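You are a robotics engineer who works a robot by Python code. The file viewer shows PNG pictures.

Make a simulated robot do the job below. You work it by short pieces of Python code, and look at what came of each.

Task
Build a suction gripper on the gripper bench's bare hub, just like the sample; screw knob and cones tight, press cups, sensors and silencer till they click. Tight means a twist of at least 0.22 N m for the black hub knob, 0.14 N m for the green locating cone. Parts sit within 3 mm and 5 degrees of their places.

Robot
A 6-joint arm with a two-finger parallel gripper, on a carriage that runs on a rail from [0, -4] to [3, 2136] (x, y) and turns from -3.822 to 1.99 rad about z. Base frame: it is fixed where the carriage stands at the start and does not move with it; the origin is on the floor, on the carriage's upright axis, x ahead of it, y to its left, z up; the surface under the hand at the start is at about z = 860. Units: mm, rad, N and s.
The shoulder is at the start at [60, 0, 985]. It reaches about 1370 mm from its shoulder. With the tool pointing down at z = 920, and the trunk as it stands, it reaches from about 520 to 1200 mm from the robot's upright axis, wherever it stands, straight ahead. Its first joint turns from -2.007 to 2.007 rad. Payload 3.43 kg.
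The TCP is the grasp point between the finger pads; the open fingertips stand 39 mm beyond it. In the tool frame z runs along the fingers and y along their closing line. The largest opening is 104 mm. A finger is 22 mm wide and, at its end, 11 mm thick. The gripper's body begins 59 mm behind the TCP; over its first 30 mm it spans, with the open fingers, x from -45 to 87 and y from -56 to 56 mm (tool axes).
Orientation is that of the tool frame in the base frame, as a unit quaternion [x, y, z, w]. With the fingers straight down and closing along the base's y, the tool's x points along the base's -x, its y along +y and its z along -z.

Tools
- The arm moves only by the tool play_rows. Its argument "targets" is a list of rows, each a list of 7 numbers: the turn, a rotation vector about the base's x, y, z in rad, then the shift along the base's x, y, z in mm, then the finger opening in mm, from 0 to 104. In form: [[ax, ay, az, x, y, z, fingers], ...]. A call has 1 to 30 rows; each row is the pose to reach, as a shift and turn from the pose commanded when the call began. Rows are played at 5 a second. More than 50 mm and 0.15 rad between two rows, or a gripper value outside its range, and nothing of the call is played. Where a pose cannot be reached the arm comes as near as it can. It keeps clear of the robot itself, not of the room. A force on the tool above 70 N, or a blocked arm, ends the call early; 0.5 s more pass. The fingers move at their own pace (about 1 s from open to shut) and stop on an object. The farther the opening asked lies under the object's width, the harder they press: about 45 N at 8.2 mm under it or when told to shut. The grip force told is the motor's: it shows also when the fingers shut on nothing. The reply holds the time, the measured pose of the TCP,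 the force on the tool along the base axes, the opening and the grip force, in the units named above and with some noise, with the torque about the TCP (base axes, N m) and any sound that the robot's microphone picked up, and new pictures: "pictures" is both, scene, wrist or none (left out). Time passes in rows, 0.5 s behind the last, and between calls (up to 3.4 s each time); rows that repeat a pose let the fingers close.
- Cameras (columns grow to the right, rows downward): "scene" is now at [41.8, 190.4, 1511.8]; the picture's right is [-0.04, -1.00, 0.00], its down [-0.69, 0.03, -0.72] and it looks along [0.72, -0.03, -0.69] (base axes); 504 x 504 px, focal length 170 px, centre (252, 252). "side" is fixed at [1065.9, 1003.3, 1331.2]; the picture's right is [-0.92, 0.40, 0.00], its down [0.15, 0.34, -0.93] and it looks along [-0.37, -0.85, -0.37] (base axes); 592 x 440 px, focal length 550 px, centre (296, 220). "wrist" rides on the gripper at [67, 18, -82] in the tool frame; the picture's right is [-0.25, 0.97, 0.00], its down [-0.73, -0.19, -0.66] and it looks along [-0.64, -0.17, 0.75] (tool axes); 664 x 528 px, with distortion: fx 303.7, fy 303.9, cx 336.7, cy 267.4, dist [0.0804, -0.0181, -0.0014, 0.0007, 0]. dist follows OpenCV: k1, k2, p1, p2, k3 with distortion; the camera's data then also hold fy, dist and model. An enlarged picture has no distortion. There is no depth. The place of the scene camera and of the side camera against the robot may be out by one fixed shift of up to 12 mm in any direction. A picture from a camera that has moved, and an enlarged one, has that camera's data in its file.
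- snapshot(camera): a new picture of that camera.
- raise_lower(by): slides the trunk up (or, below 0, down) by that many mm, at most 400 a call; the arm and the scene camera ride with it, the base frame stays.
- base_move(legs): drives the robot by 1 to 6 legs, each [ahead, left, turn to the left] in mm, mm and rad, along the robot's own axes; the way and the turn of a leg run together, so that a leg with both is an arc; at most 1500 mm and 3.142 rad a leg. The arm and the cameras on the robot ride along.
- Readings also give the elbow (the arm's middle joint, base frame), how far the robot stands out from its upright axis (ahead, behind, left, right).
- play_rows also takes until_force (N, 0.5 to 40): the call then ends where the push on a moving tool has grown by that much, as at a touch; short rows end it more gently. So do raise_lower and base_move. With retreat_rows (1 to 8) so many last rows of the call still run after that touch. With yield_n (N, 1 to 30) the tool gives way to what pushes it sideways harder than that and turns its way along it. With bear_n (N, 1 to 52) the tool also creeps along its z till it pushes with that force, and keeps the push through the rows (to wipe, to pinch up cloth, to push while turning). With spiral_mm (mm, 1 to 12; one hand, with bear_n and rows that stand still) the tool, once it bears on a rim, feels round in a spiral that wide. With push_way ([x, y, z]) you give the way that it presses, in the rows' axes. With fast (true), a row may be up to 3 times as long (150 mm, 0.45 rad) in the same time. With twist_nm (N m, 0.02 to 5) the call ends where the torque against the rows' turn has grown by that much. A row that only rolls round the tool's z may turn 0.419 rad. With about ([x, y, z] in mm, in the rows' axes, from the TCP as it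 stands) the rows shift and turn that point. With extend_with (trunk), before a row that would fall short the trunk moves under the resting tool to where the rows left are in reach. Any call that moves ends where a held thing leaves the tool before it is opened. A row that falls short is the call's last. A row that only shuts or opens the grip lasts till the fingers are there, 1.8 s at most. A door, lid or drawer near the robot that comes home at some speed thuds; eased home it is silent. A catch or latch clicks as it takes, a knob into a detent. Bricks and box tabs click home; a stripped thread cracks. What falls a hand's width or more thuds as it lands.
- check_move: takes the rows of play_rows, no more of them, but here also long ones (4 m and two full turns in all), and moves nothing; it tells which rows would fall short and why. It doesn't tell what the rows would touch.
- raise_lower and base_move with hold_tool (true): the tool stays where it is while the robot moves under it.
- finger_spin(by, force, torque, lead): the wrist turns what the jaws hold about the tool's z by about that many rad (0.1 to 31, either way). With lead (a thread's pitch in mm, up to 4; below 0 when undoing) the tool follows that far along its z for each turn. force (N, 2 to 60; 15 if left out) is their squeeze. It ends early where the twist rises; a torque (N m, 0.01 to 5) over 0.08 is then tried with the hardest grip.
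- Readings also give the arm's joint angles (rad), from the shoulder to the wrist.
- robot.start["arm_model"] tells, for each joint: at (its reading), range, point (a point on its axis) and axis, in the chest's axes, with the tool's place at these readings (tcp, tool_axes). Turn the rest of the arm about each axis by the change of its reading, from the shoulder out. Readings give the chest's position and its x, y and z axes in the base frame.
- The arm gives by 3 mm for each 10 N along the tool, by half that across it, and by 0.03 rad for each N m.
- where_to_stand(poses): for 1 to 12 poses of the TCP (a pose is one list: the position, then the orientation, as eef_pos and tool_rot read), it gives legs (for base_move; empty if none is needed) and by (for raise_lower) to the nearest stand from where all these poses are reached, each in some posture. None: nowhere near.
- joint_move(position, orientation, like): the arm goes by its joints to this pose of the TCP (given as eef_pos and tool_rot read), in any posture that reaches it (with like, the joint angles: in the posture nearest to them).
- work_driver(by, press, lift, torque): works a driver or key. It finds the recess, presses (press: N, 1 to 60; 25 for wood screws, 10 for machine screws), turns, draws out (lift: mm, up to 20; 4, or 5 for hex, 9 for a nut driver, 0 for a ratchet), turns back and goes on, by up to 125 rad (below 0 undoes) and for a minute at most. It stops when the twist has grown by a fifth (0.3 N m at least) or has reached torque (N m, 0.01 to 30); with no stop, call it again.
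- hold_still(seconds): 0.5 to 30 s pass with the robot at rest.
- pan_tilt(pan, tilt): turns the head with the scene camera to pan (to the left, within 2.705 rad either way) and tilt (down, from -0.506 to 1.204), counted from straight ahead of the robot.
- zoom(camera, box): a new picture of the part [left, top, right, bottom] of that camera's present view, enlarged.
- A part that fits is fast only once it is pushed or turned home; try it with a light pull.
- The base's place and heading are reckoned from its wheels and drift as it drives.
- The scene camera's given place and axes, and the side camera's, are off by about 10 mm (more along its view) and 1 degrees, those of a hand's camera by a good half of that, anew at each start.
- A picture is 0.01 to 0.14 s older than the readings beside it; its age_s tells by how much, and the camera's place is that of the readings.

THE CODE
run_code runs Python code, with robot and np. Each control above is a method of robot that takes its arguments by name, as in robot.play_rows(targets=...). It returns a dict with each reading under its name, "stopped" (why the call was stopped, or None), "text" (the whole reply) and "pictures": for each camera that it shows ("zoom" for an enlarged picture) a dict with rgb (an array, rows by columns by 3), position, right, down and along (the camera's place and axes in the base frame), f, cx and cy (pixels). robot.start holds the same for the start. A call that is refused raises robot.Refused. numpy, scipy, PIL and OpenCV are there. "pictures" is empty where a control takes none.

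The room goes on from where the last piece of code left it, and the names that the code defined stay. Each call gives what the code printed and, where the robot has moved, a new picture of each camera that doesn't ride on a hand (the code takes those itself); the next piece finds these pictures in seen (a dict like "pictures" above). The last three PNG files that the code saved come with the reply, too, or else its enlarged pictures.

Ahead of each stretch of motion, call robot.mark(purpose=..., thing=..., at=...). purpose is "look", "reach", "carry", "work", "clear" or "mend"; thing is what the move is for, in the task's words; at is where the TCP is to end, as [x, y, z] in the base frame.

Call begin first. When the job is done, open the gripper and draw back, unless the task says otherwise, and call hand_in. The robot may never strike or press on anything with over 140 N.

Request:
begin()

```text
The code runs in /workdir/runs/start0.
time_s: 0.0
eef_pos: [982.8, 98.0, 1100.0]
tool_rot: [-0.001, 1.0, 0.0, -0.001]
contact_force: [0.6, 0.0, 0.4]
torque: [0.01, 0.0, 0.01]
finger_gap: 103.9
grasp_force: 0.1
joint angles: [-0.106, 0.726, 0.0, 1.286, 0.0, 1.129, 0.106]
elbow: [551.5, 48.6, 1464.4]
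trunk travel left (down, up): [-600.0, 390.0]
robot x, y, heading: [3.9, -1.2, 0.003]
stands out: [1041.0, 267.0, 2366.0, 247.0]
chest position: [-0.2, -0.4, 985.3]
chest axes: [[1.0, 0.0, 0.0], [0.0, 1.0, 0.0], [0.0, 0.0, 1.0]]
head pan, tilt: [-0.042, 0.763]
at 0 s; pictures: scene, side
```

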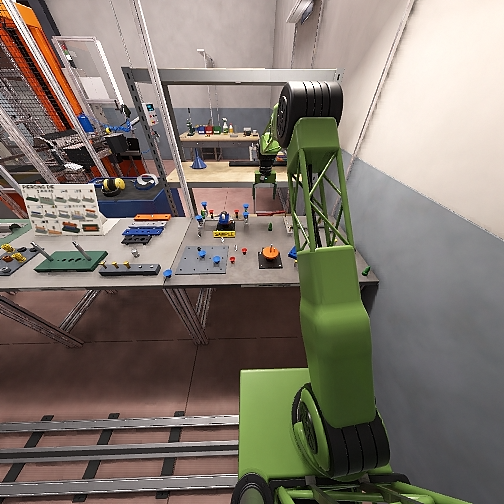

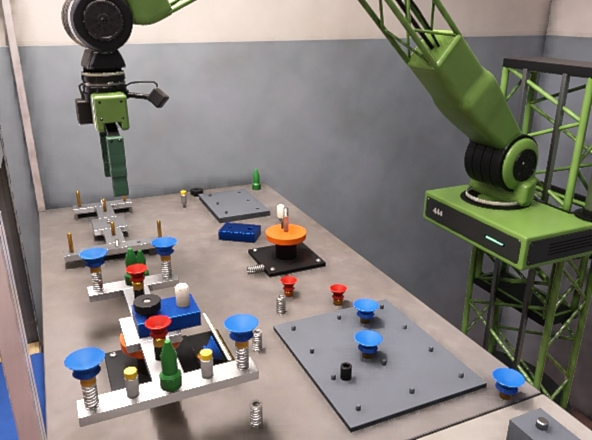

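```python
print(robot.start.keys())
print(robot.start['text'])
print(robot.start['arm_model'])
for k,v in robot.start['pictures'].items():
    print(k,{a:b for a,b in v.items() if a!='rgb'})
from PIL import Image
def save(p,name):
    Image.fromarray(p['rgb']).save(name)
z=robot.zoom(camera='scene',box=[160,190,310,300])
print(z.keys())
print({a:b for a,b in z['pictures']['zoom'].items() if a!='rgb'}, z['pictures']['zoom']['rgb'].shape)
z2=robot.zoom(camera='side',box=[40,220,300,440])
w=robot.snapshot(camera='wrist')
print({a:b for a,b in w['pictures']['wrist'].items() if a!='rgb'})
save(z['pictures']['zoom'],'a.png');save(z2['pictures']['zoom'],'b.png');save(w['pictures']['wrist'],'c.png')
```

```text
dict_keys(['stopped', 'text', 'time_s', 'eef_pos', 'tool_rot', 'contact_force', 'torque', 'finger_gap', 'grasp_force', 'joint angles', 'elbow', 'trunk travel left (down, up)', 'robot x, y, heading', 'stands out', 'chest position', 'chest axes', 'head pan, tilt', 'pictures', 'arm_model'])
time_s: 0.0
eef_pos: [982.8, 98.0, 1100.0]
tool_rot: [-0.001, 1.0, 0.0, -0.001]
contact_force: [0.6, 0.0, 0.4]
torque: [0.01, 0.0, 0.01]
finger_gap: 103.9
grasp_force: 0.1
joint angles: [-0.106, 0.726, 0.0, 1.286, 0.0, 1.129, 0.106]
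elbow: [551.5, 48.6, 1464.4]
trunk travel left (down, up): [-600.0, 390.0]
robot x, y, heading: [3.9, -1.2, 0.003]
stands out: [1041.0, 267.0, 2366.0, 247.0]
chest position: [-0.2, -0.4, 985.3]
chest axes: [[1.0, 0.0, 0.0], [0.0, 1.0, 0.0], [0.0, 0.0, 1.0]]
head pan, tilt: [-0.042, 0.763]
{'at': [-0.10647, 0.72676, 0.0, 1.28631, 0.0, 1.12853, 0.10647], 'range': [[-1.95477, 1.95477], [-0.31416, 2.70526], [0.0, 0.0], [0.03491, 2.56563], [-2.86234, 2.86234], [-2.00713, 2.00713], [-3.00197, 3.00197]], 'point': [[60.0, 0.0, -100.0], [60.0, 0.0, 0.0], [196.8, 14.6, 154.7], [550.3, 52.4, 484.8], [702.4, 68.7, 463.8], [983.5, 98.7, 329.9], [983.5, 98.7, 259.9]], 'axis': [[0.0, 0.0, -1.0], [-0.1063, 0.9943, 0.0], [0.0, 0.0, 0.0], [-0.1063, 0.9943, 0.0], [0.8986, 0.096, -0.428], [-0.1063, 0.9943, 0.0], [0.0, 0.0, -1.0]], 'slides': [False, False, False, False, False, False, False], 'tcp': [983.5, 98.7, 115.4], 'tool_axes': [[-1.0, 0.0, 0.0], [0.0, 1.0, 0.0], [0.0, 0.0, -1.0]]}
scene {'position': array([  41.8,  190.4, 1511.8]), 'right': array([-0.0419, -0.9991,  0.    ]), 'down': array([-0.6906,  0.029 , -0.7227]), 'along': array([ 0.722 , -0.0303, -0.6912]), 'f': 170.5, 'cx': 252.0, 'cy': 252.0, 'age_s': 0.103}
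wrist {'position': array([ 915.8,  116.2, 1181.9]), 'right': array([0.2531, 0.9674, 0.001 ]), 'down': array([ 0.7306, -0.1918,  0.6552]), 'along': array([ 0.6342, -0.1651, -0.7553]), 'f': 303.7, 'cx': 336.7, 'cy': 267.4, 'fy': 303.9, 'dist': array([ 0.0804, -0.0181, -0.0014,  0.0007,  0.    ]), 'model': 'radial', 'age_s': 0.088}
side {'position': array([1065.9, 1003.3, 1331.2]), 'right': array([-0.9162,  0.4008,  0.    ]), 'down': array([ 0.1476,  0.3375, -0.9297]), 'along': array([-0.3726, -0.8518, -0.3683]), 'f': 549.7, 'cx': 296.0, 'cy': 220.0, 'age_s': 0.102}
dict_keys(['stopped', 'text', '3.36 times; it has an f, cx and cy of its own', 'pictures'])
{'position': array([  41.8,  190.4, 1511.8]), 'right': array([-0.0419, -0.9991,  0.    ]), 'down': array([-0.6906,  0.029 , -0.7227]), 'along': array([ 0.722 , -0.0303, -0.6912]), 'f': 573.0, 'cx': 309.1, 'cy': 275.5, 'age_s': 0.103} (504, 504, 3)
{'position': array([ 915.8,  116.2, 1181.9]), 'right': array([0.2531, 0.9674, 0.001 ]), 'down': array([ 0.7306, -0.1918,  0.6552]), 'along': array([ 0.6342, -0.1651, -0.7553]), 'f': 303.7, 'cx': 336.7, 'cy': 267.4, 'fy': 303.9, 'dist': array([ 0.0804, -0.0181, -0.0014,  0.0007,  0.    ]), 'model': 'radial', 'age_s': 0.088}
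at 0 s; pictures: a.png, b.png, c.png
```

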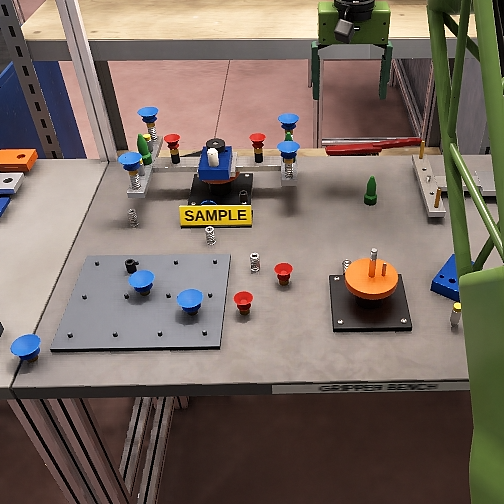

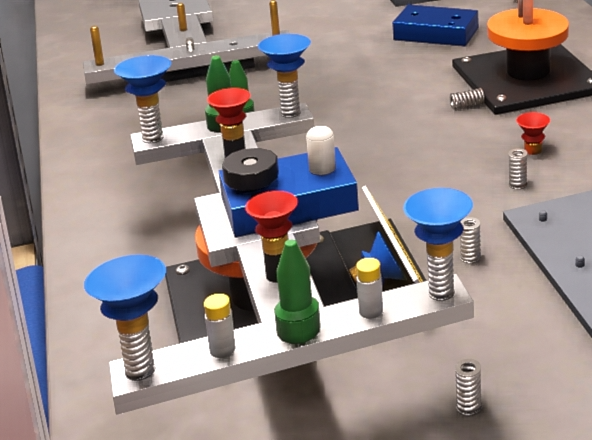

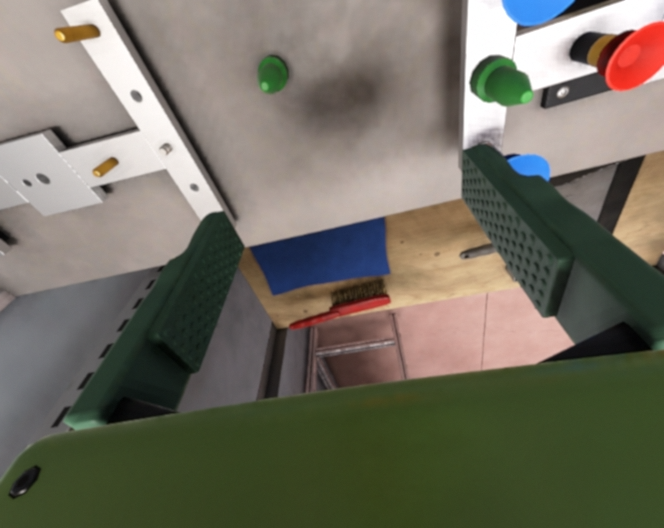

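```python
def zm(cam,box,name):
    z=robot.zoom(camera=cam,box=box)['pictures']['zoom']
    Image.fromarray(z['rgb']).resize((z['rgb'].shape[1]*2,z['rgb'].shape[0]*2),Image.LANCZOS).save(name)
    return z
Z={}
Z['sc_sample']=zm('scene',[185,190,265,270],'a.png')
Z['sd_far']=zm('side',[50,160,200,280],'b.png')
Z['sd_far2']=zm('side',[170,160,340,290],'c.png')
```

```text
at 0 s; pictures: a.png, b.png, c.png
```

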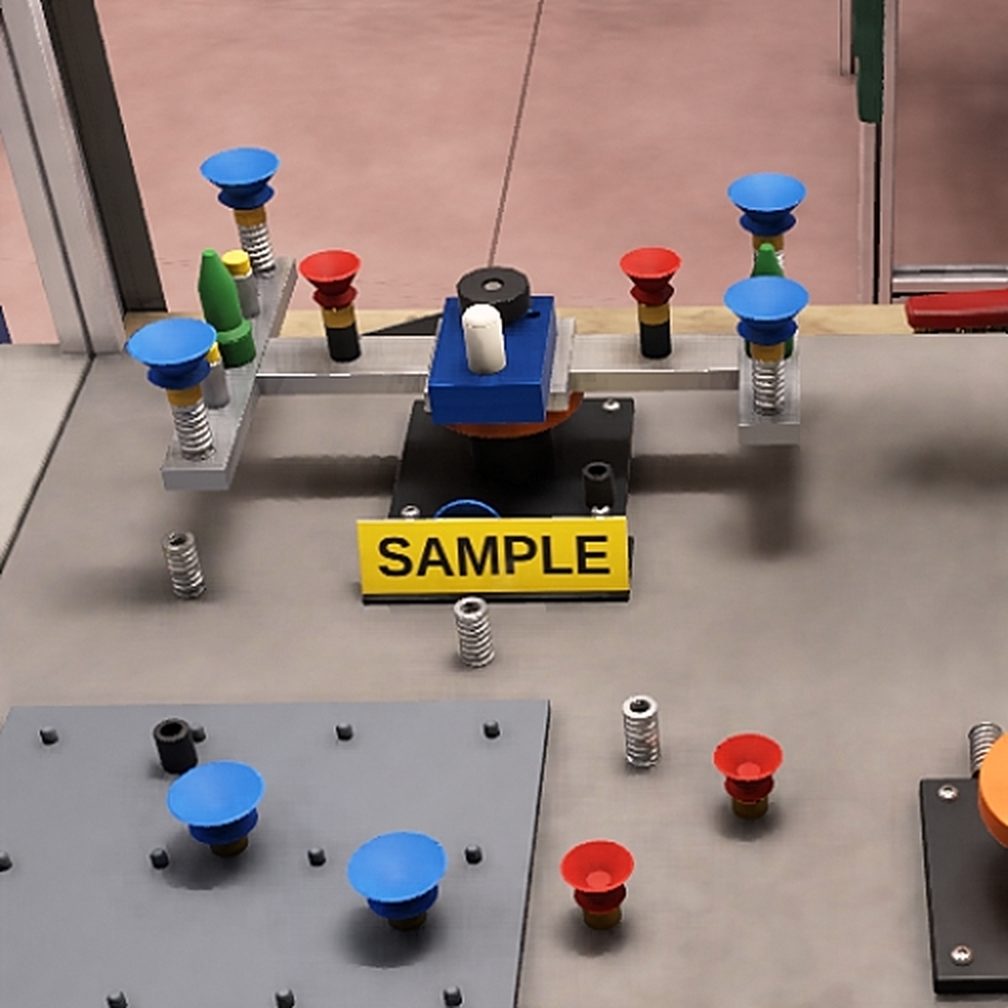

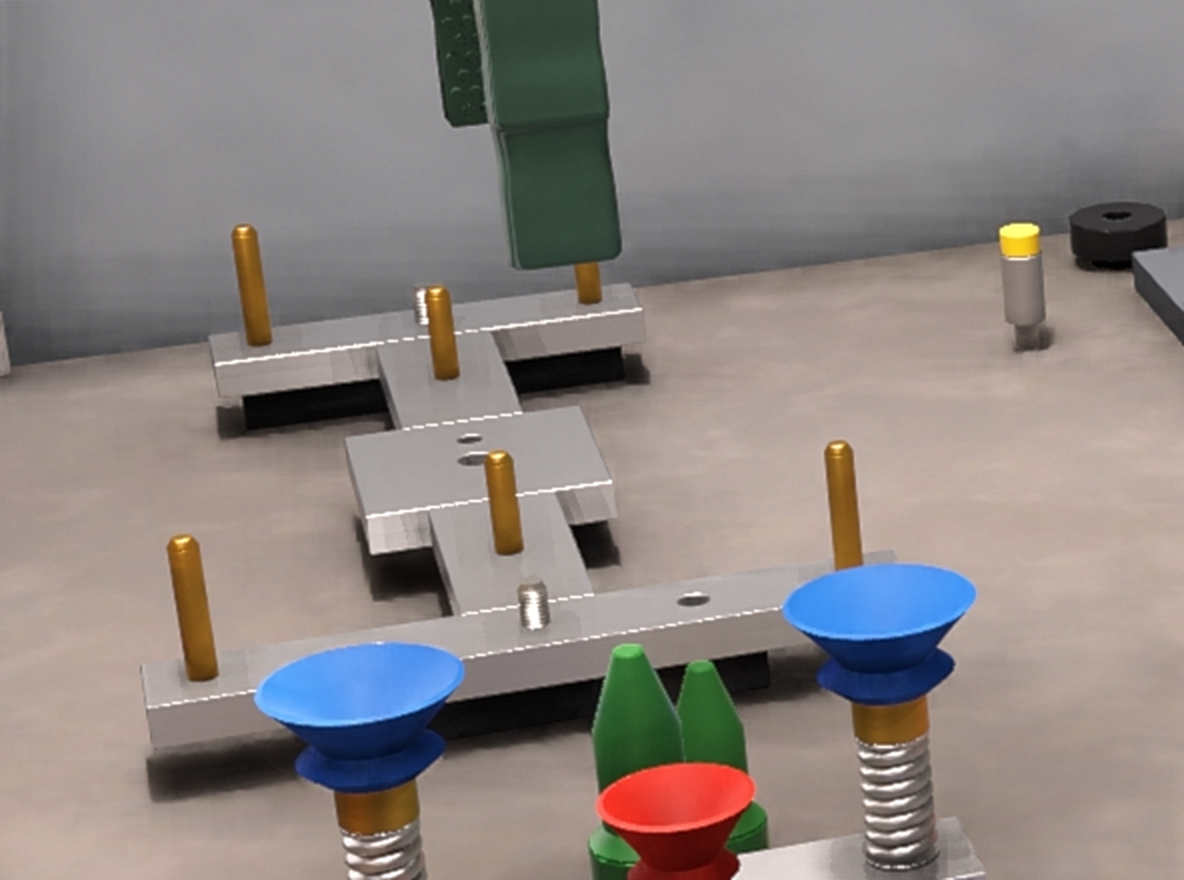

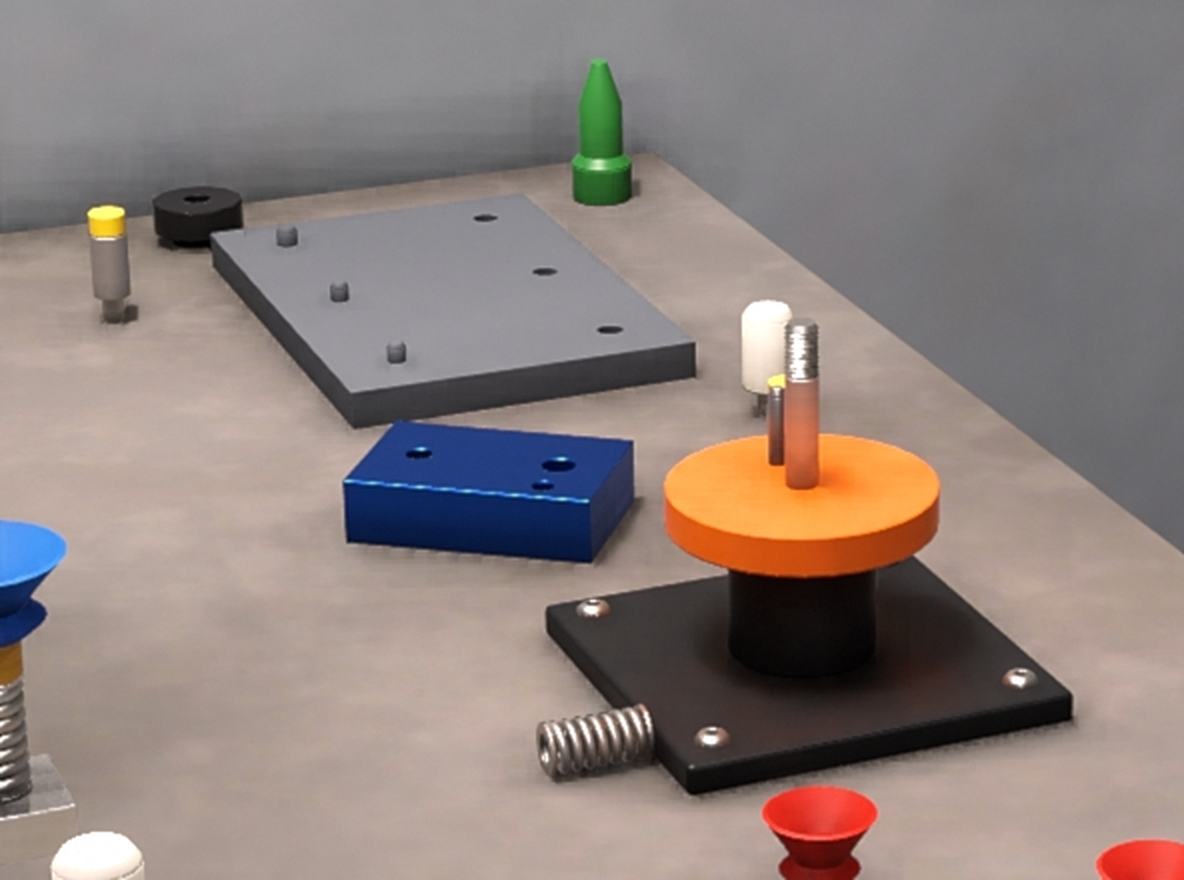

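```python
Z['sd_s1']=zm('side',[130,270,270,400],'a.png')
Z['sc_right']=zm('scene',[260,200,390,300],'b.png')
Z['sd_near']=zm('side',[240,260,540,440],'c.png')
```

```text
at 0 s; pictures: a.png, b.png, c.png
```

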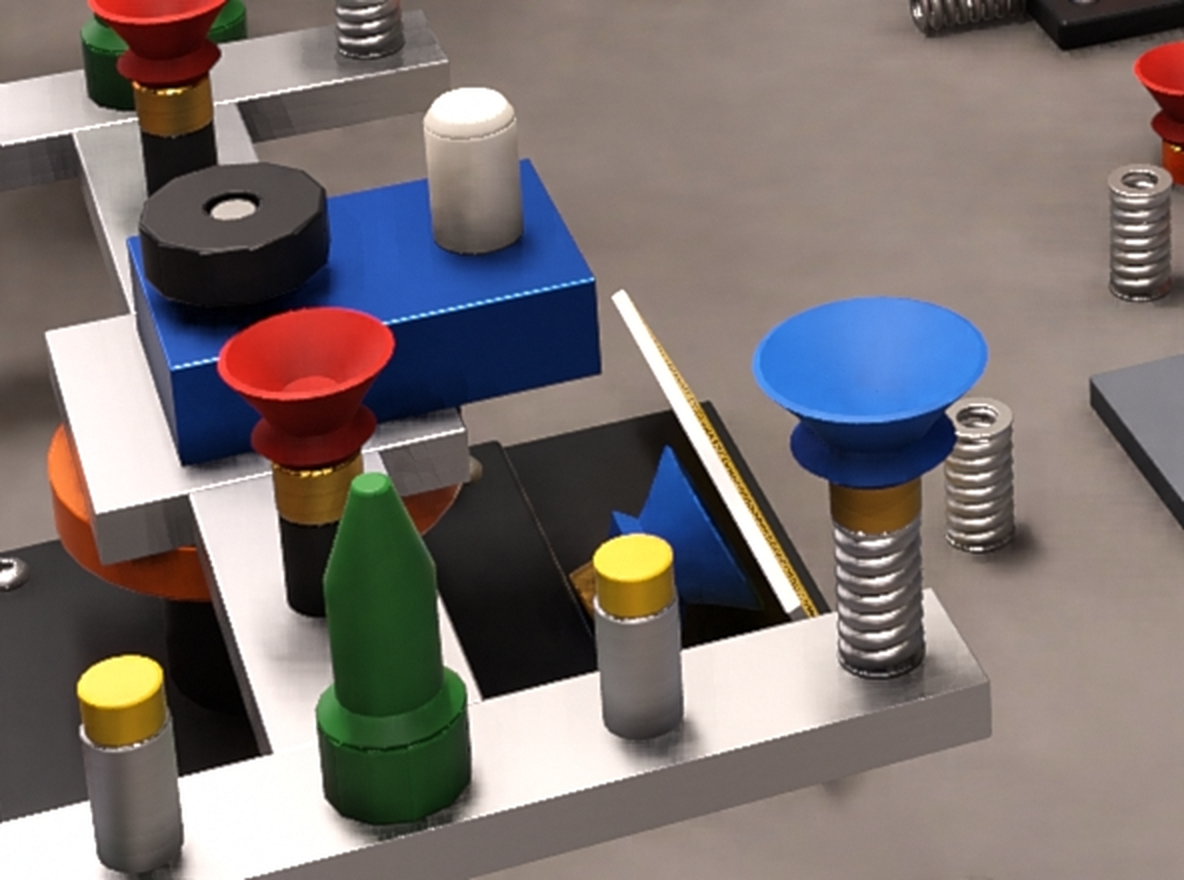

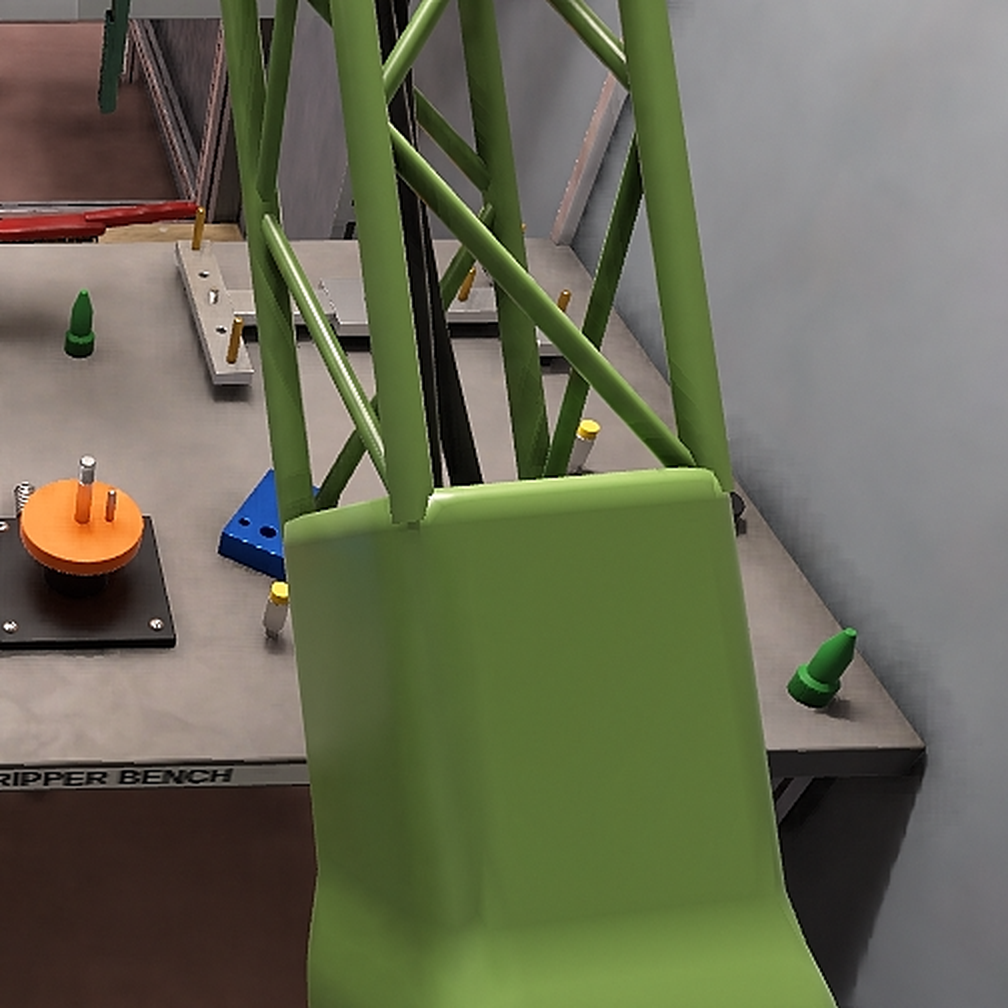

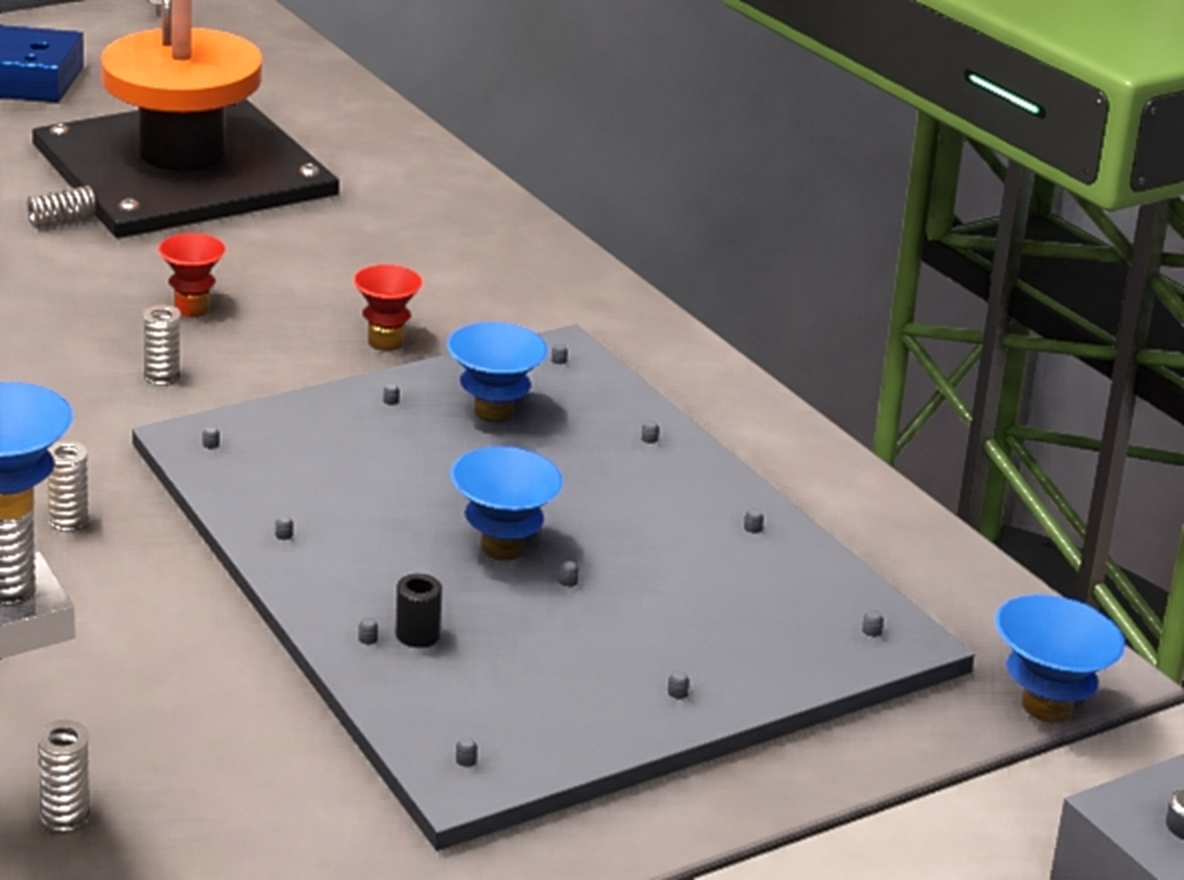

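```python
import cv2, pickle
from scipy.spatial.transform import Rotation as Rot
from scipy.optimize import least_squares
np.set_printoptions(precision=2,suppress=True,linewidth=160)
def camR(p):
    R=np.stack([p['right'],p['down'],p['along']],1)
    u,s,vt=np.linalg.svd(R); return u@vt
def ray(p,u,v):
    if 'dist' in p and p.get('dist') is not None:
        K=np.array([[p['f'],0,p['cx']],[0,p.get('fy',p['f']),p['cy']],[0,0,1]])
        xy=cv2.undistortPointsIter(np.array([[[u,v]]],float),K,np.array(p['dist'],float),None,None,(3,50,1e-9))[0,0]
    else:
        xy=np.array([(u-p['cx'])/p['f'],(v-p['cy'])/p.get('fy',p['f'])])
    d=camR(p)@np.array([xy[0],xy[1],1.0]); return np.array(p['position'],float),d/np.linalg.norm(d)
def onz(p,u,v,z):
    o,d=ray(p,u,v); return o+d*(z-o[2])/d[2]
def tri(*obs):
    A=np.zeros((3,3));b=np.zeros(3);rs=[]
    for p,u,v in obs:
        o,d=ray(p,u,v);M=np.eye(3)-np.outer(d,d);A+=M;b+=M@o;rs.append((o,M))
    X=np.linalg.solve(A,b); return X,np.array([np.linalg.norm(M@(X-o)) for o,M in rs])
def proj(p,X):
    X=np.atleast_2d(X).astype(float); c=(X-p['position'])@camR(p)
    x=c[:,0]/c[:,2];y=c[:,1]/c[:,2]
    if 'dist' in p and p.get('dist') is not None:
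        k1,k2,p1,p2,k3=p['dist'];r2=x*x+y*y;k=1+k1*r2+k2*r2*r2+k3*r2**3
        x,y=x*k+2*p1*x*y+p2*(r2+2*x*x),y*k+p1*(r2+2*y*y)+2*p2*x*y
    return np.stack([p['f']*x+p['cx'],p.get('fy',p['f'])*y+p['cy']],1)
h=lambda k,u,v:(Z[k],u/2,v/2)
S=Z['sc_sample']
pts={
'spring1_top':(h('sc_sample',180,540),h('sd_near',63,733)),
'spring2_top':(h('sc_sample',471,606),h('sd_near',66,452)),
'spring3_top':(h('sc_sample',640,704),h('sd_near',161,314)),
'red1_top':(h('sc_sample',748,750),h('sd_near',192,246)),
'red2_top':(h('sc_sample',597,860),h('sd_near',388,278)),
'blue1_top':(h('sc_sample',397,861),h('sd_near',497,344)),
'blue2_top':(h('sc_sample',216,789),h('sd_near',506,473)),
'spacer1_top':(h('sc_sample',172,730),h('sd_near',418,585)),
'traycorner':(h('sc_sample',549,701),h('sd_near',133,433)),
'hubstud_top':(h('sc_right',87,461),h('sd_far2',801,322)),
'dowel_top':(h('sc_right',112,492),h('sd_far2',777,388)),
'cone2_tip':(h('sc_right',852,632),h('sd_far2',599,62)),
'cone1_tip':(h('sc_right',84,291),h('sd_far',701,663)),
'sensor_far':(h('sc_right',590,425),h('sd_far2',107,212)),
'sensor_near':(h('sc_right',280,587),h('sd_far2',782,380)),
'stemA':(h('sc_right',201,209),h('sd_far',183,539)),
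'stemB':(h('sc_right',238,318),h('sd_far',839,444)),
'S_knob':(h('sc_sample',493,286),h('sd_s1',233,203)),
'S_sil':(h('sc_sample',481,312),h('sd_s1',470,103)),
'S_red':(h('sc_sample',330,264),h('sd_s1',307,349)),
'S_blue':(h('sc_sample',171,341),h('sd_s1',870,357)),
'S_cone':(h('sc_sample',209,253),h('sd_s1',371,484)),
'sign_tl':(h('sc_sample',359,521),h('sd_s1',800,610)),
'sign_tr':(h('sc_sample',627,518),h('sd_s1',619,294)),
}
for k,o in pts.items():
    print(k,*tri(*o))
```

```text
spring1_top [892.33 479.89 871.68] [1.58 1.58]
spring2_top [837.18 333.1  871.55] [0.11 0.11]
spring3_top [764.46 251.36 871.97] [0.42 0.42]
red1_top [729.89 203.33 874.01] [0.36 0.36]
red2_top [664.11 266.42 875.16] [0.02 0.02]
blue1_top [657.61 346.9  884.17] [0.51 0.51]
blue2_top [702.04 427.84 884.59] [1.25 1.25]
spacer1_top [754.37 458.43 871.7 ] [1.18 1.18]
traycorner [795.52 296.24 847.54] [0.1 0.1]
hubstud_top [676.75  67.25 954.42] [1.95 1.95]
dowel_top [676.72  48.54 927.  ] [2.14 2.14]
cone2_tip [ 569.41 -406.6   891.17] [3.99 3.99]
cone1_tip [957.01  30.01 896.34] [3.53 3.53]
sensor_far [ 792.84 -335.01  877.28] [4.37 4.37]
sensor_near [629.84 -60.36 882.63] [3.31 3.31]
stemA [1073.57  -88.43  903.02] [5. 5.]
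stemB [900.03 -84.68 905.81] [3.34 3.34]
S_knob [988.41 324.17 954.25] [1.68 1.68]
S_sil [940.39 325.08 967.78] [0.69 0.69]
S_red [988.19 402.99 966.9 ] [0.06 0.06]
S_blue [901.2  462.47 978.4 ] [0.97 0.97]
S_cone [987.89 460.56 974.04] [0.4 0.4]
sign_tl [896.74 392.33 877.57] [1.04 1.04]
sign_tr [897.89 260.73 876.55] [0.99 0.99]
at 0 s; pictures: none, as the robot has not moved
```

```python
import time
t=time.time()
r=robot.zoom(camera='wrist',box=[0,0,332,264]);print(time.time()-t);print(r['text'])
z=r['pictures']['zoom'];print({a:b for a,b in z.items() if a!='rgb'},z['rgb'].shape)
save(z,'a.png')
r=robot.zoom(camera='wrist',box=[332,0,664,264]);z2=r['pictures']['zoom'];print({a:b for a,b in z2.items() if a!='rgb'},z2['rgb'].shape)
save(z2,'b.png')
r=robot.snapshot(camera='wrist');print(r['text'])
import os;print(os.getcwd(),os.listdir('.'),os.cpu_count(),cv2.__version__)
```

```text
1.4648911952972412
2.08 times; it has an f, cx and cy of its own
{'position': array([ 915.8,  116.2, 1181.9]), 'right': array([0.25, 0.97, 0.  ]), 'down': array([ 0.73, -0.19,  0.66]), 'along': array([ 0.63, -0.17, -0.76]), 'f': 632.2, 'cx': 666.2, 'cy': 529.3, 'age_s': 0.088} (524, 664, 3)
{'position': array([ 915.8,  116.2, 1181.9]), 'right': array([0.25, 0.97, 0.  ]), 'down': array([ 0.73, -0.19,  0.66]), 'along': array([ 0.63, -0.17, -0.76]), 'f': 632.2, 'cx': 17.1, 'cy': 529.3, 'age_s': 0.088} (524, 664, 3)
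taken
/workdir/runs/start0 ['now.json', '.link', '.new', 'a.png', '.mark', 'c.png', '.shown', 'printed.txt', 'pics', 'b.png'] 2 4.12.0
at 0 s; pictures: a.png, b.png
```

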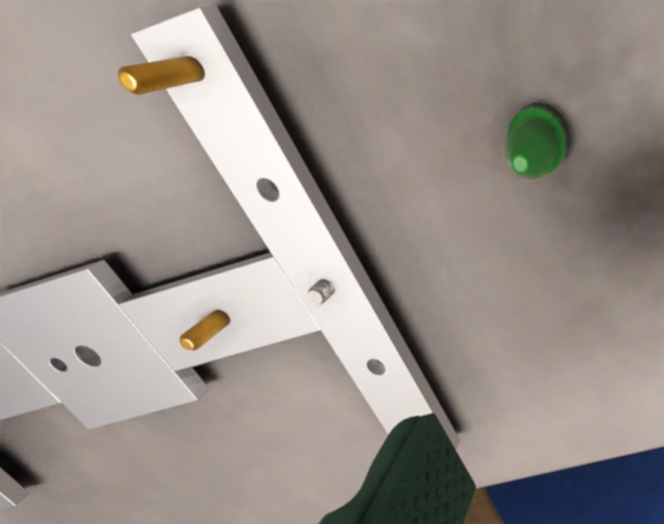

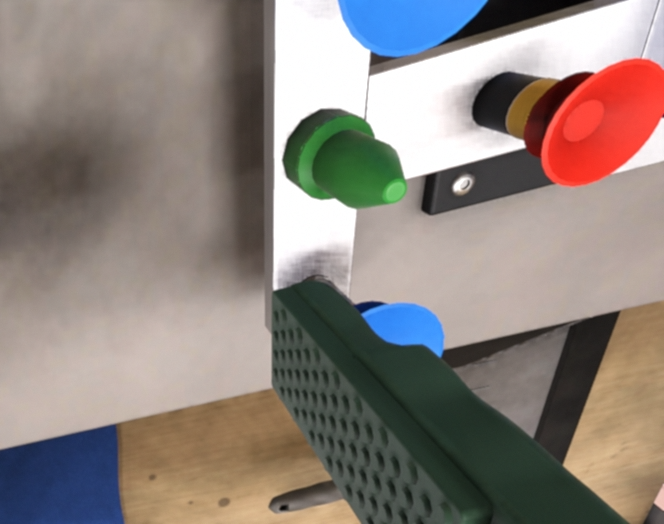

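```python
os.makedirs('my',exist_ok=True)
from PIL import ImageDraw, ImageFont
V={}
SZ={'wrist':(664,528),'scene':(504,504),'side':(592,440)}
def mosaic(cam,box,mag,name=None):
    W,H=SZ[cam];tw,th=W/mag,H/mag
    l,t,r,b=box
    nx=max(1,int(np.ceil((r-l-tw)/(tw*0.9)-1e-6))+1);ny=max(1,int(np.ceil((b-t-th)/(th*0.9)-1e-6))+1)
    xs=np.linspace(l,r-tw,nx) if nx>1 else [(l+r-tw)/2]
    ys=np.linspace(t,b-th,ny) if ny>1 else [(t+b-th)/2]
    tiles=[]
    for y in ys:
        for x in xs:
            x=min(max(x,0),W-tw);y=min(max(y,0),H-th)
            tiles.append(robot.zoom(camera=cam,box=[int(round(x)),int(round(y)),min(W,int(round(x+tw))),min(H,int(round(y+th)))])['pictures']['zoom'])
    f=float(np.median([q['f'] for q in tiles]))
    ext=np.array([[-q['cx']/q['f'],-q['cy']/q['f'],(q['rgb'].shape[1]-q['cx'])/q['f'],(q['rgb'].shape[0]-q['cy'])/q['f']] for q in tiles])
    cx,cy=-ext[:,0].min()*f,-ext[:,1].min()*f
    Wn,Hn=int(ext[:,2].max()*f+cx),int(ext[:,3].max()*f+cy)
    acc=np.zeros((Hn,Wn,3),np.float32);wt=np.zeros((Hn,Wn),np.float32)
    for q in tiles:
        s=f/q['f']   # pixel-edge coordinates: index = coord-0.5
        M=np.array([[s,0,cx-s*q['cx']+0.5*s-0.5],[0,s,cy-s*q['cy']+0.5*s-0.5]])
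        hh,ww=q['rgb'].shape[:2]
        w=np.minimum.outer(np.minimum(np.arange(hh)+1,hh-np.arange(hh)),np.minimum(np.arange(ww)+1,ww-np.arange(ww))).astype(np.float32)
        w2=cv2.warpAffine(w,M,(Wn,Hn));im=cv2.warpAffine(q['rgb'].astype(np.float32),M,(Wn,Hn),flags=cv2.INTER_CUBIC,borderMode=cv2.BORDER_REPLICATE)
        acc+=im*w2[...,None];wt+=w2
    rgb=np.clip(acc/np.maximum(wt,1e-3)[...,None],0,255).astype(np.uint8)
    q=tiles[-1]
    v=dict(rgb=rgb,f=f,cx=cx,cy=cy,position=np.array(q['position']),right=q['right'],down=q['down'],along=q['along'],cam=cam)
    if name:
        V[name]=v;pickle.dump(v,open('my/%s.pkl'%name,'wb'))
    return v
def show(v,box=None,name='a.png',size=1100,pts=None,grid=True,lines=None,gain=1.0):
    if isinstance(v,str): v=V[v]
    H,W=v['rgb'].shape[:2]
    if box is None: box=[0,0,W,H]
    l,t,r,b=[int(round(x)) for x in box]
    s=size/max(r-l,b-t)
    a=v['rgb']
    if gain!=1.0: a=(255*(a/255.)**(1/gain)).astype(np.uint8)
    im=Image.fromarray(a).crop((l,t,r,b)).resize((int(round((r-l)*s)),int(round((b-t)*s))),Image.BICUBIC)
    d=ImageDraw.Draw(im)
    if grid:
        st=[x for x in (5,10,20,50,100,200,500) if x*s>=55][0]
        for x in range(-(-l//st)*st,r,st):
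            d.line([((x-l)*s,0),((x-l)*s,8)],fill=(255,255,0));d.text(((x-l)*s+2,8),str(x),fill=(255,255,0))
        for y in range(-(-t//st)*st,b,st):
            d.line([(0,(y-t)*s),(8,(y-t)*s)],fill=(255,255,0));d.text((10,(y-t)*s-5),str(y),fill=(255,255,0))
    if lines is not None:
        for L in lines:
            d.line([((x-l)*s,(y-t)*s) for x,y in L],fill=(255,0,255))
    if pts is not None:
        for x,y in pts:
            x=(x-l)*s;y=(y-t)*s;d.line([(x-5,y),(x+5,y)],fill=(0,255,255));d.line([(x,y-5),(x,y+5)],fill=(0,255,255))
    im.save(name);return s
t=time.time()
mosaic('wrist',[0,0,664,400],4,'w0');print(time.time()-t,V['w0']['rgb'].shape)
mosaic('scene',[155,190,385,295],6,'sc0');print(time.time()-t,V['sc0']['rgb'].shape)
mosaic('side',[50,160,540,440],4,'sd0');print(time.time()-t,V['sd0']['rgb'].shape)
show('w0',name='a.png',size=1400);show('sc0',name='b.png',size=1400);show('sd0',name='c.png',size=1400)
```

```text
29.854849815368652 (1569, 2590, 3)
35.18637251853943 (630, 1380, 3)
47.693291664123535 (1120, 1960, 3)
at 0 s; pictures: a.png, b.png, c.png
```

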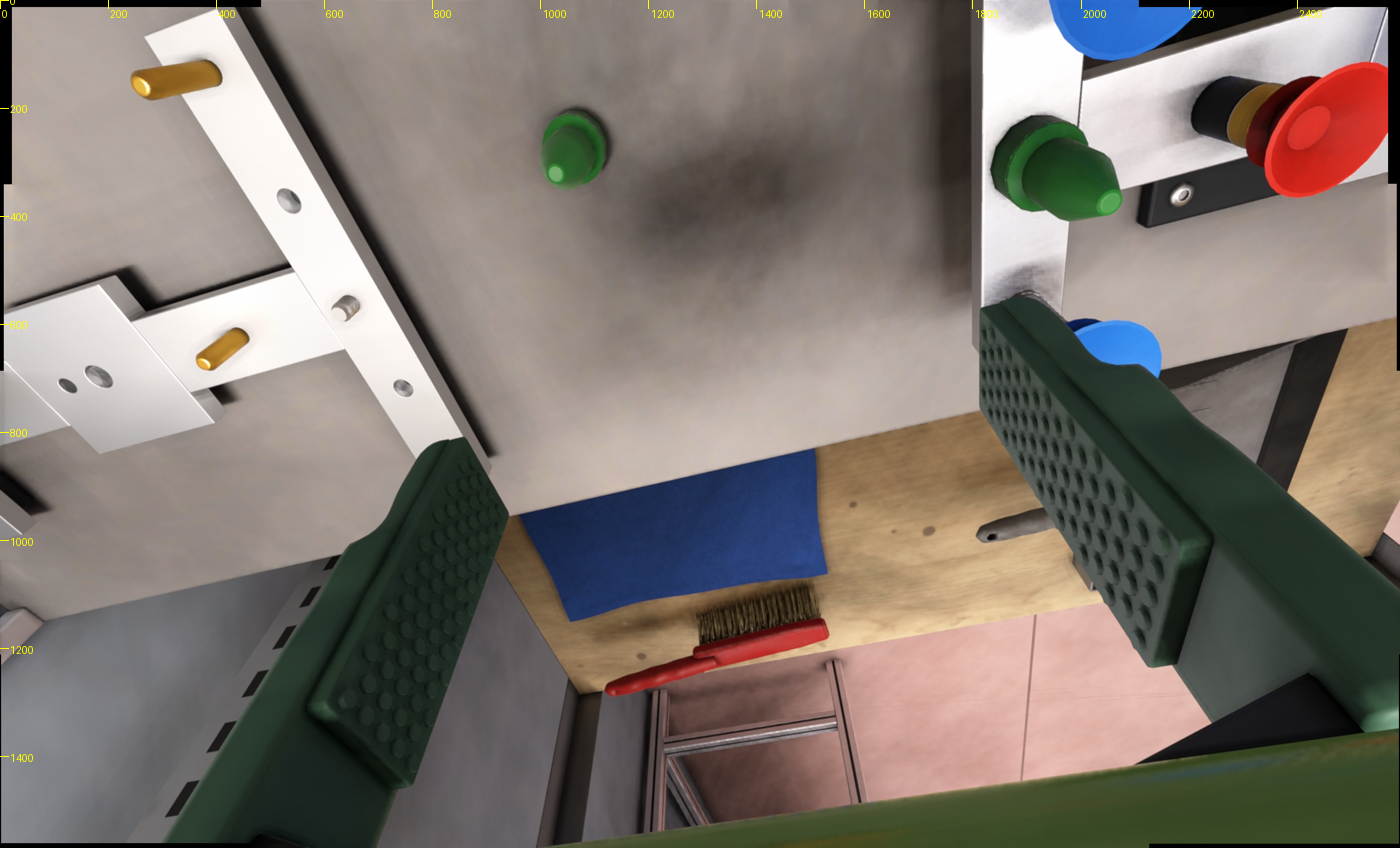

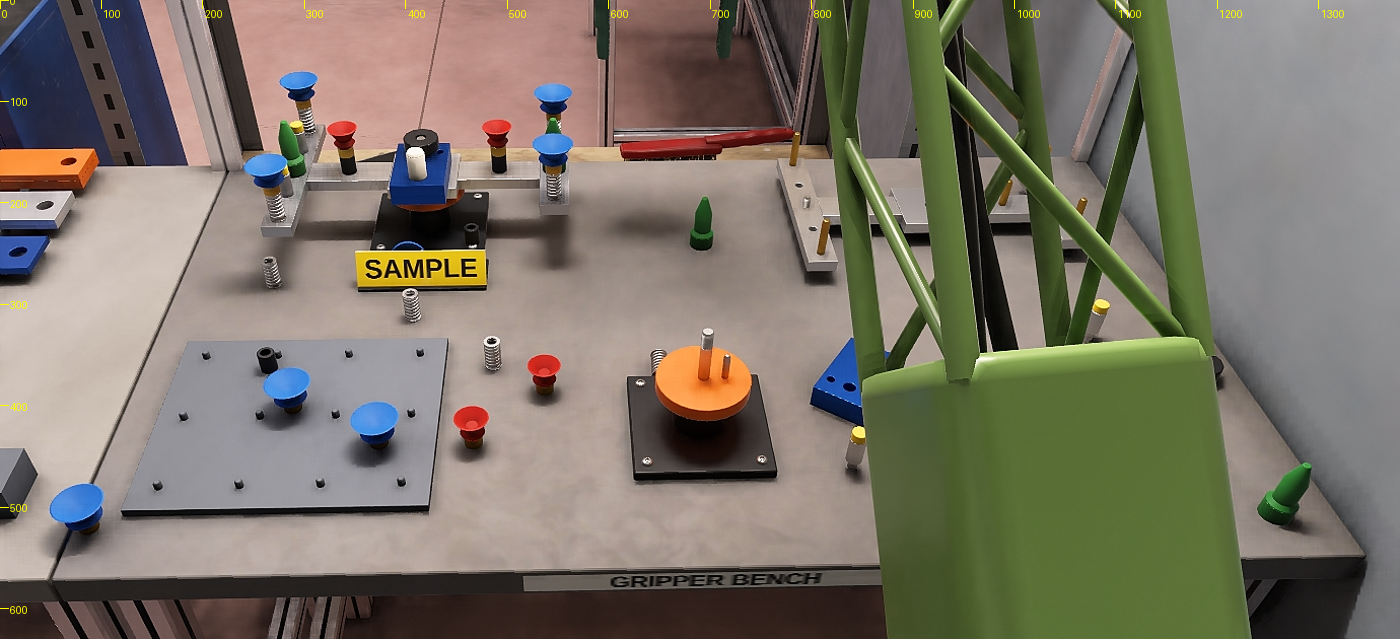

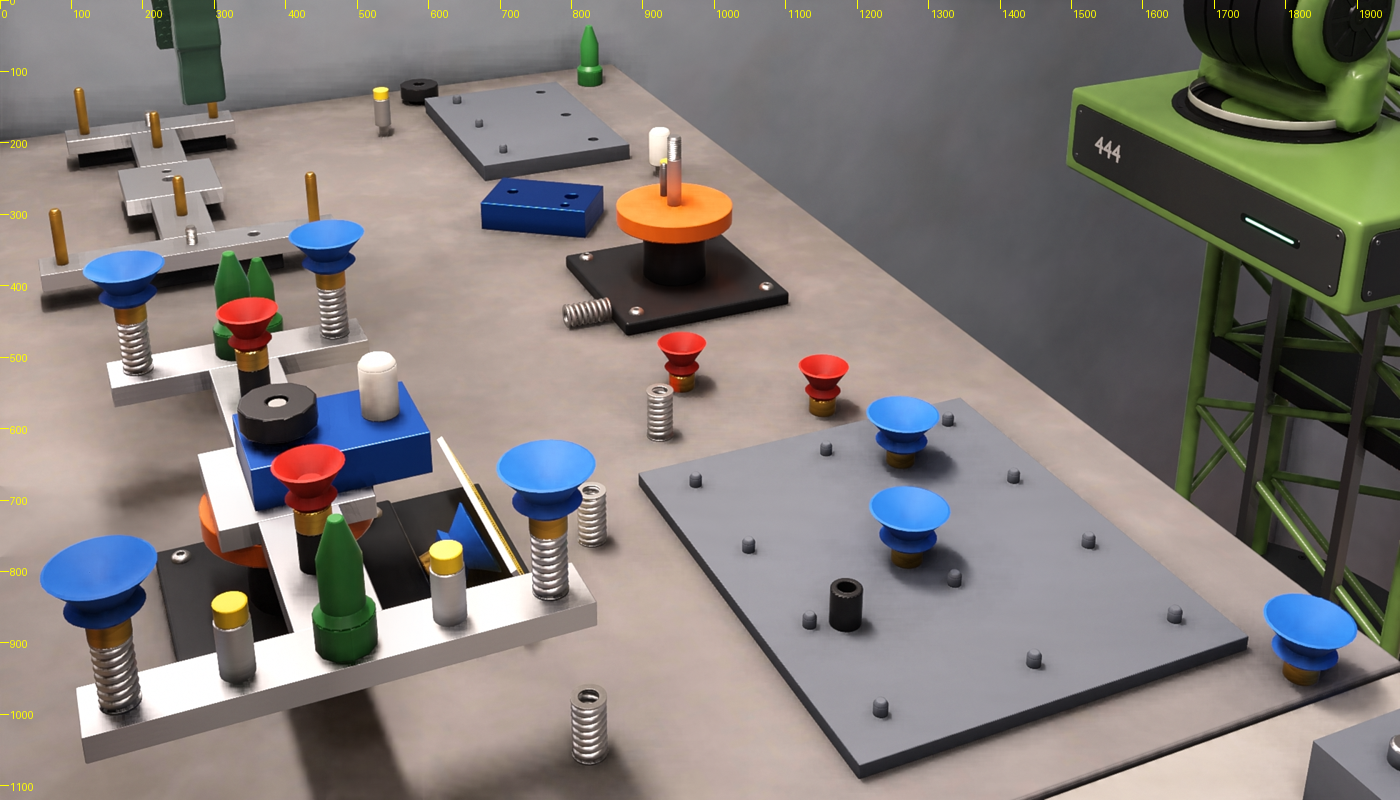

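```python
st=robot.start
def TR(r): return np.array(r['eef_pos'],float),Rot.from_quat(r['tool_rot']).as_matrix()
p0,R0=TR(st); print(st['eef_pos'],st['tool_rot'])
w=V['w0'];s=1400/2590
print('cam in tool',R0.T@(w['position']-p0),R0.T@camR(w))
for nm,(u,v),y in [('Ltip1',(465,437),-52),('Ltip2',(509,517),-52),('Lr1',(322,715),-52),('Lr2',(410,785),-52),('Rt1',(980,308),52),('Rt2',(980,410),52),('Rr1',(1195,548),52),('Rr2',(1150,665),52)]:
    o,d=ray(w,u/s,v/s);o=R0.T@(o-p0);d=R0.T@d;print(nm,o+d*(y-o[1])/d[1])
for nm,(u,v) in dict(big=(98,376),small=(67,385),s1=(288,200),s2=(403,387),c1=(145,37),pl1=(98,284),pl2=(214,422),pl3=(100,453)).items():
    print(nm,onz(w,u/s,v/s,880))
show('w0',[500,750,1100,1500],'a.png',size=1000,gain=1.6);show('w0',[1750,500,2350,1300],'b.png',size=1000,gain=1.6)
z=zm('side',[40,0,200,200],'c.png')
```

```text
[982.8, 98.0, 1100.0] [-0.001, 1.0, 0.0, -0.001]
cam in tool [ 67.13  18.33 -81.77] [[-0.26 -0.73 -0.64]
 [ 0.97 -0.19 -0.17]
 [-0.   -0.66  0.75]]
Ltip1 [  8.07 -52.    45.06]
Ltip2 [-13.75 -52.    44.17]
Lr1 [  7.4  -52.   -26.91]
Lr2 [-13.82 -52.   -25.38]
Rt1 [14.55 52.   31.8 ]
Rt2 [-5.26 52.   31.71]
Rr1 [ 16.65  52.   -33.94]
Rr2 [ -3.17  52.   -31.98]
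big [ 980.66 -205.58  880.  ]
small [ 980.66 -224.07  880.  ]
s1 [937.8  -66.99 880.  ]
s2 [1023.05  -66.52  880.  ]
c1 [879.76 -82.   880.  ]
pl1 [ 945.4  -169.56  880.  ]
pl2 [1015.86 -169.54  880.  ]
pl3 [1016.12 -240.52  880.  ]
at 0 s; pictures: a.png, b.png, c.png
```

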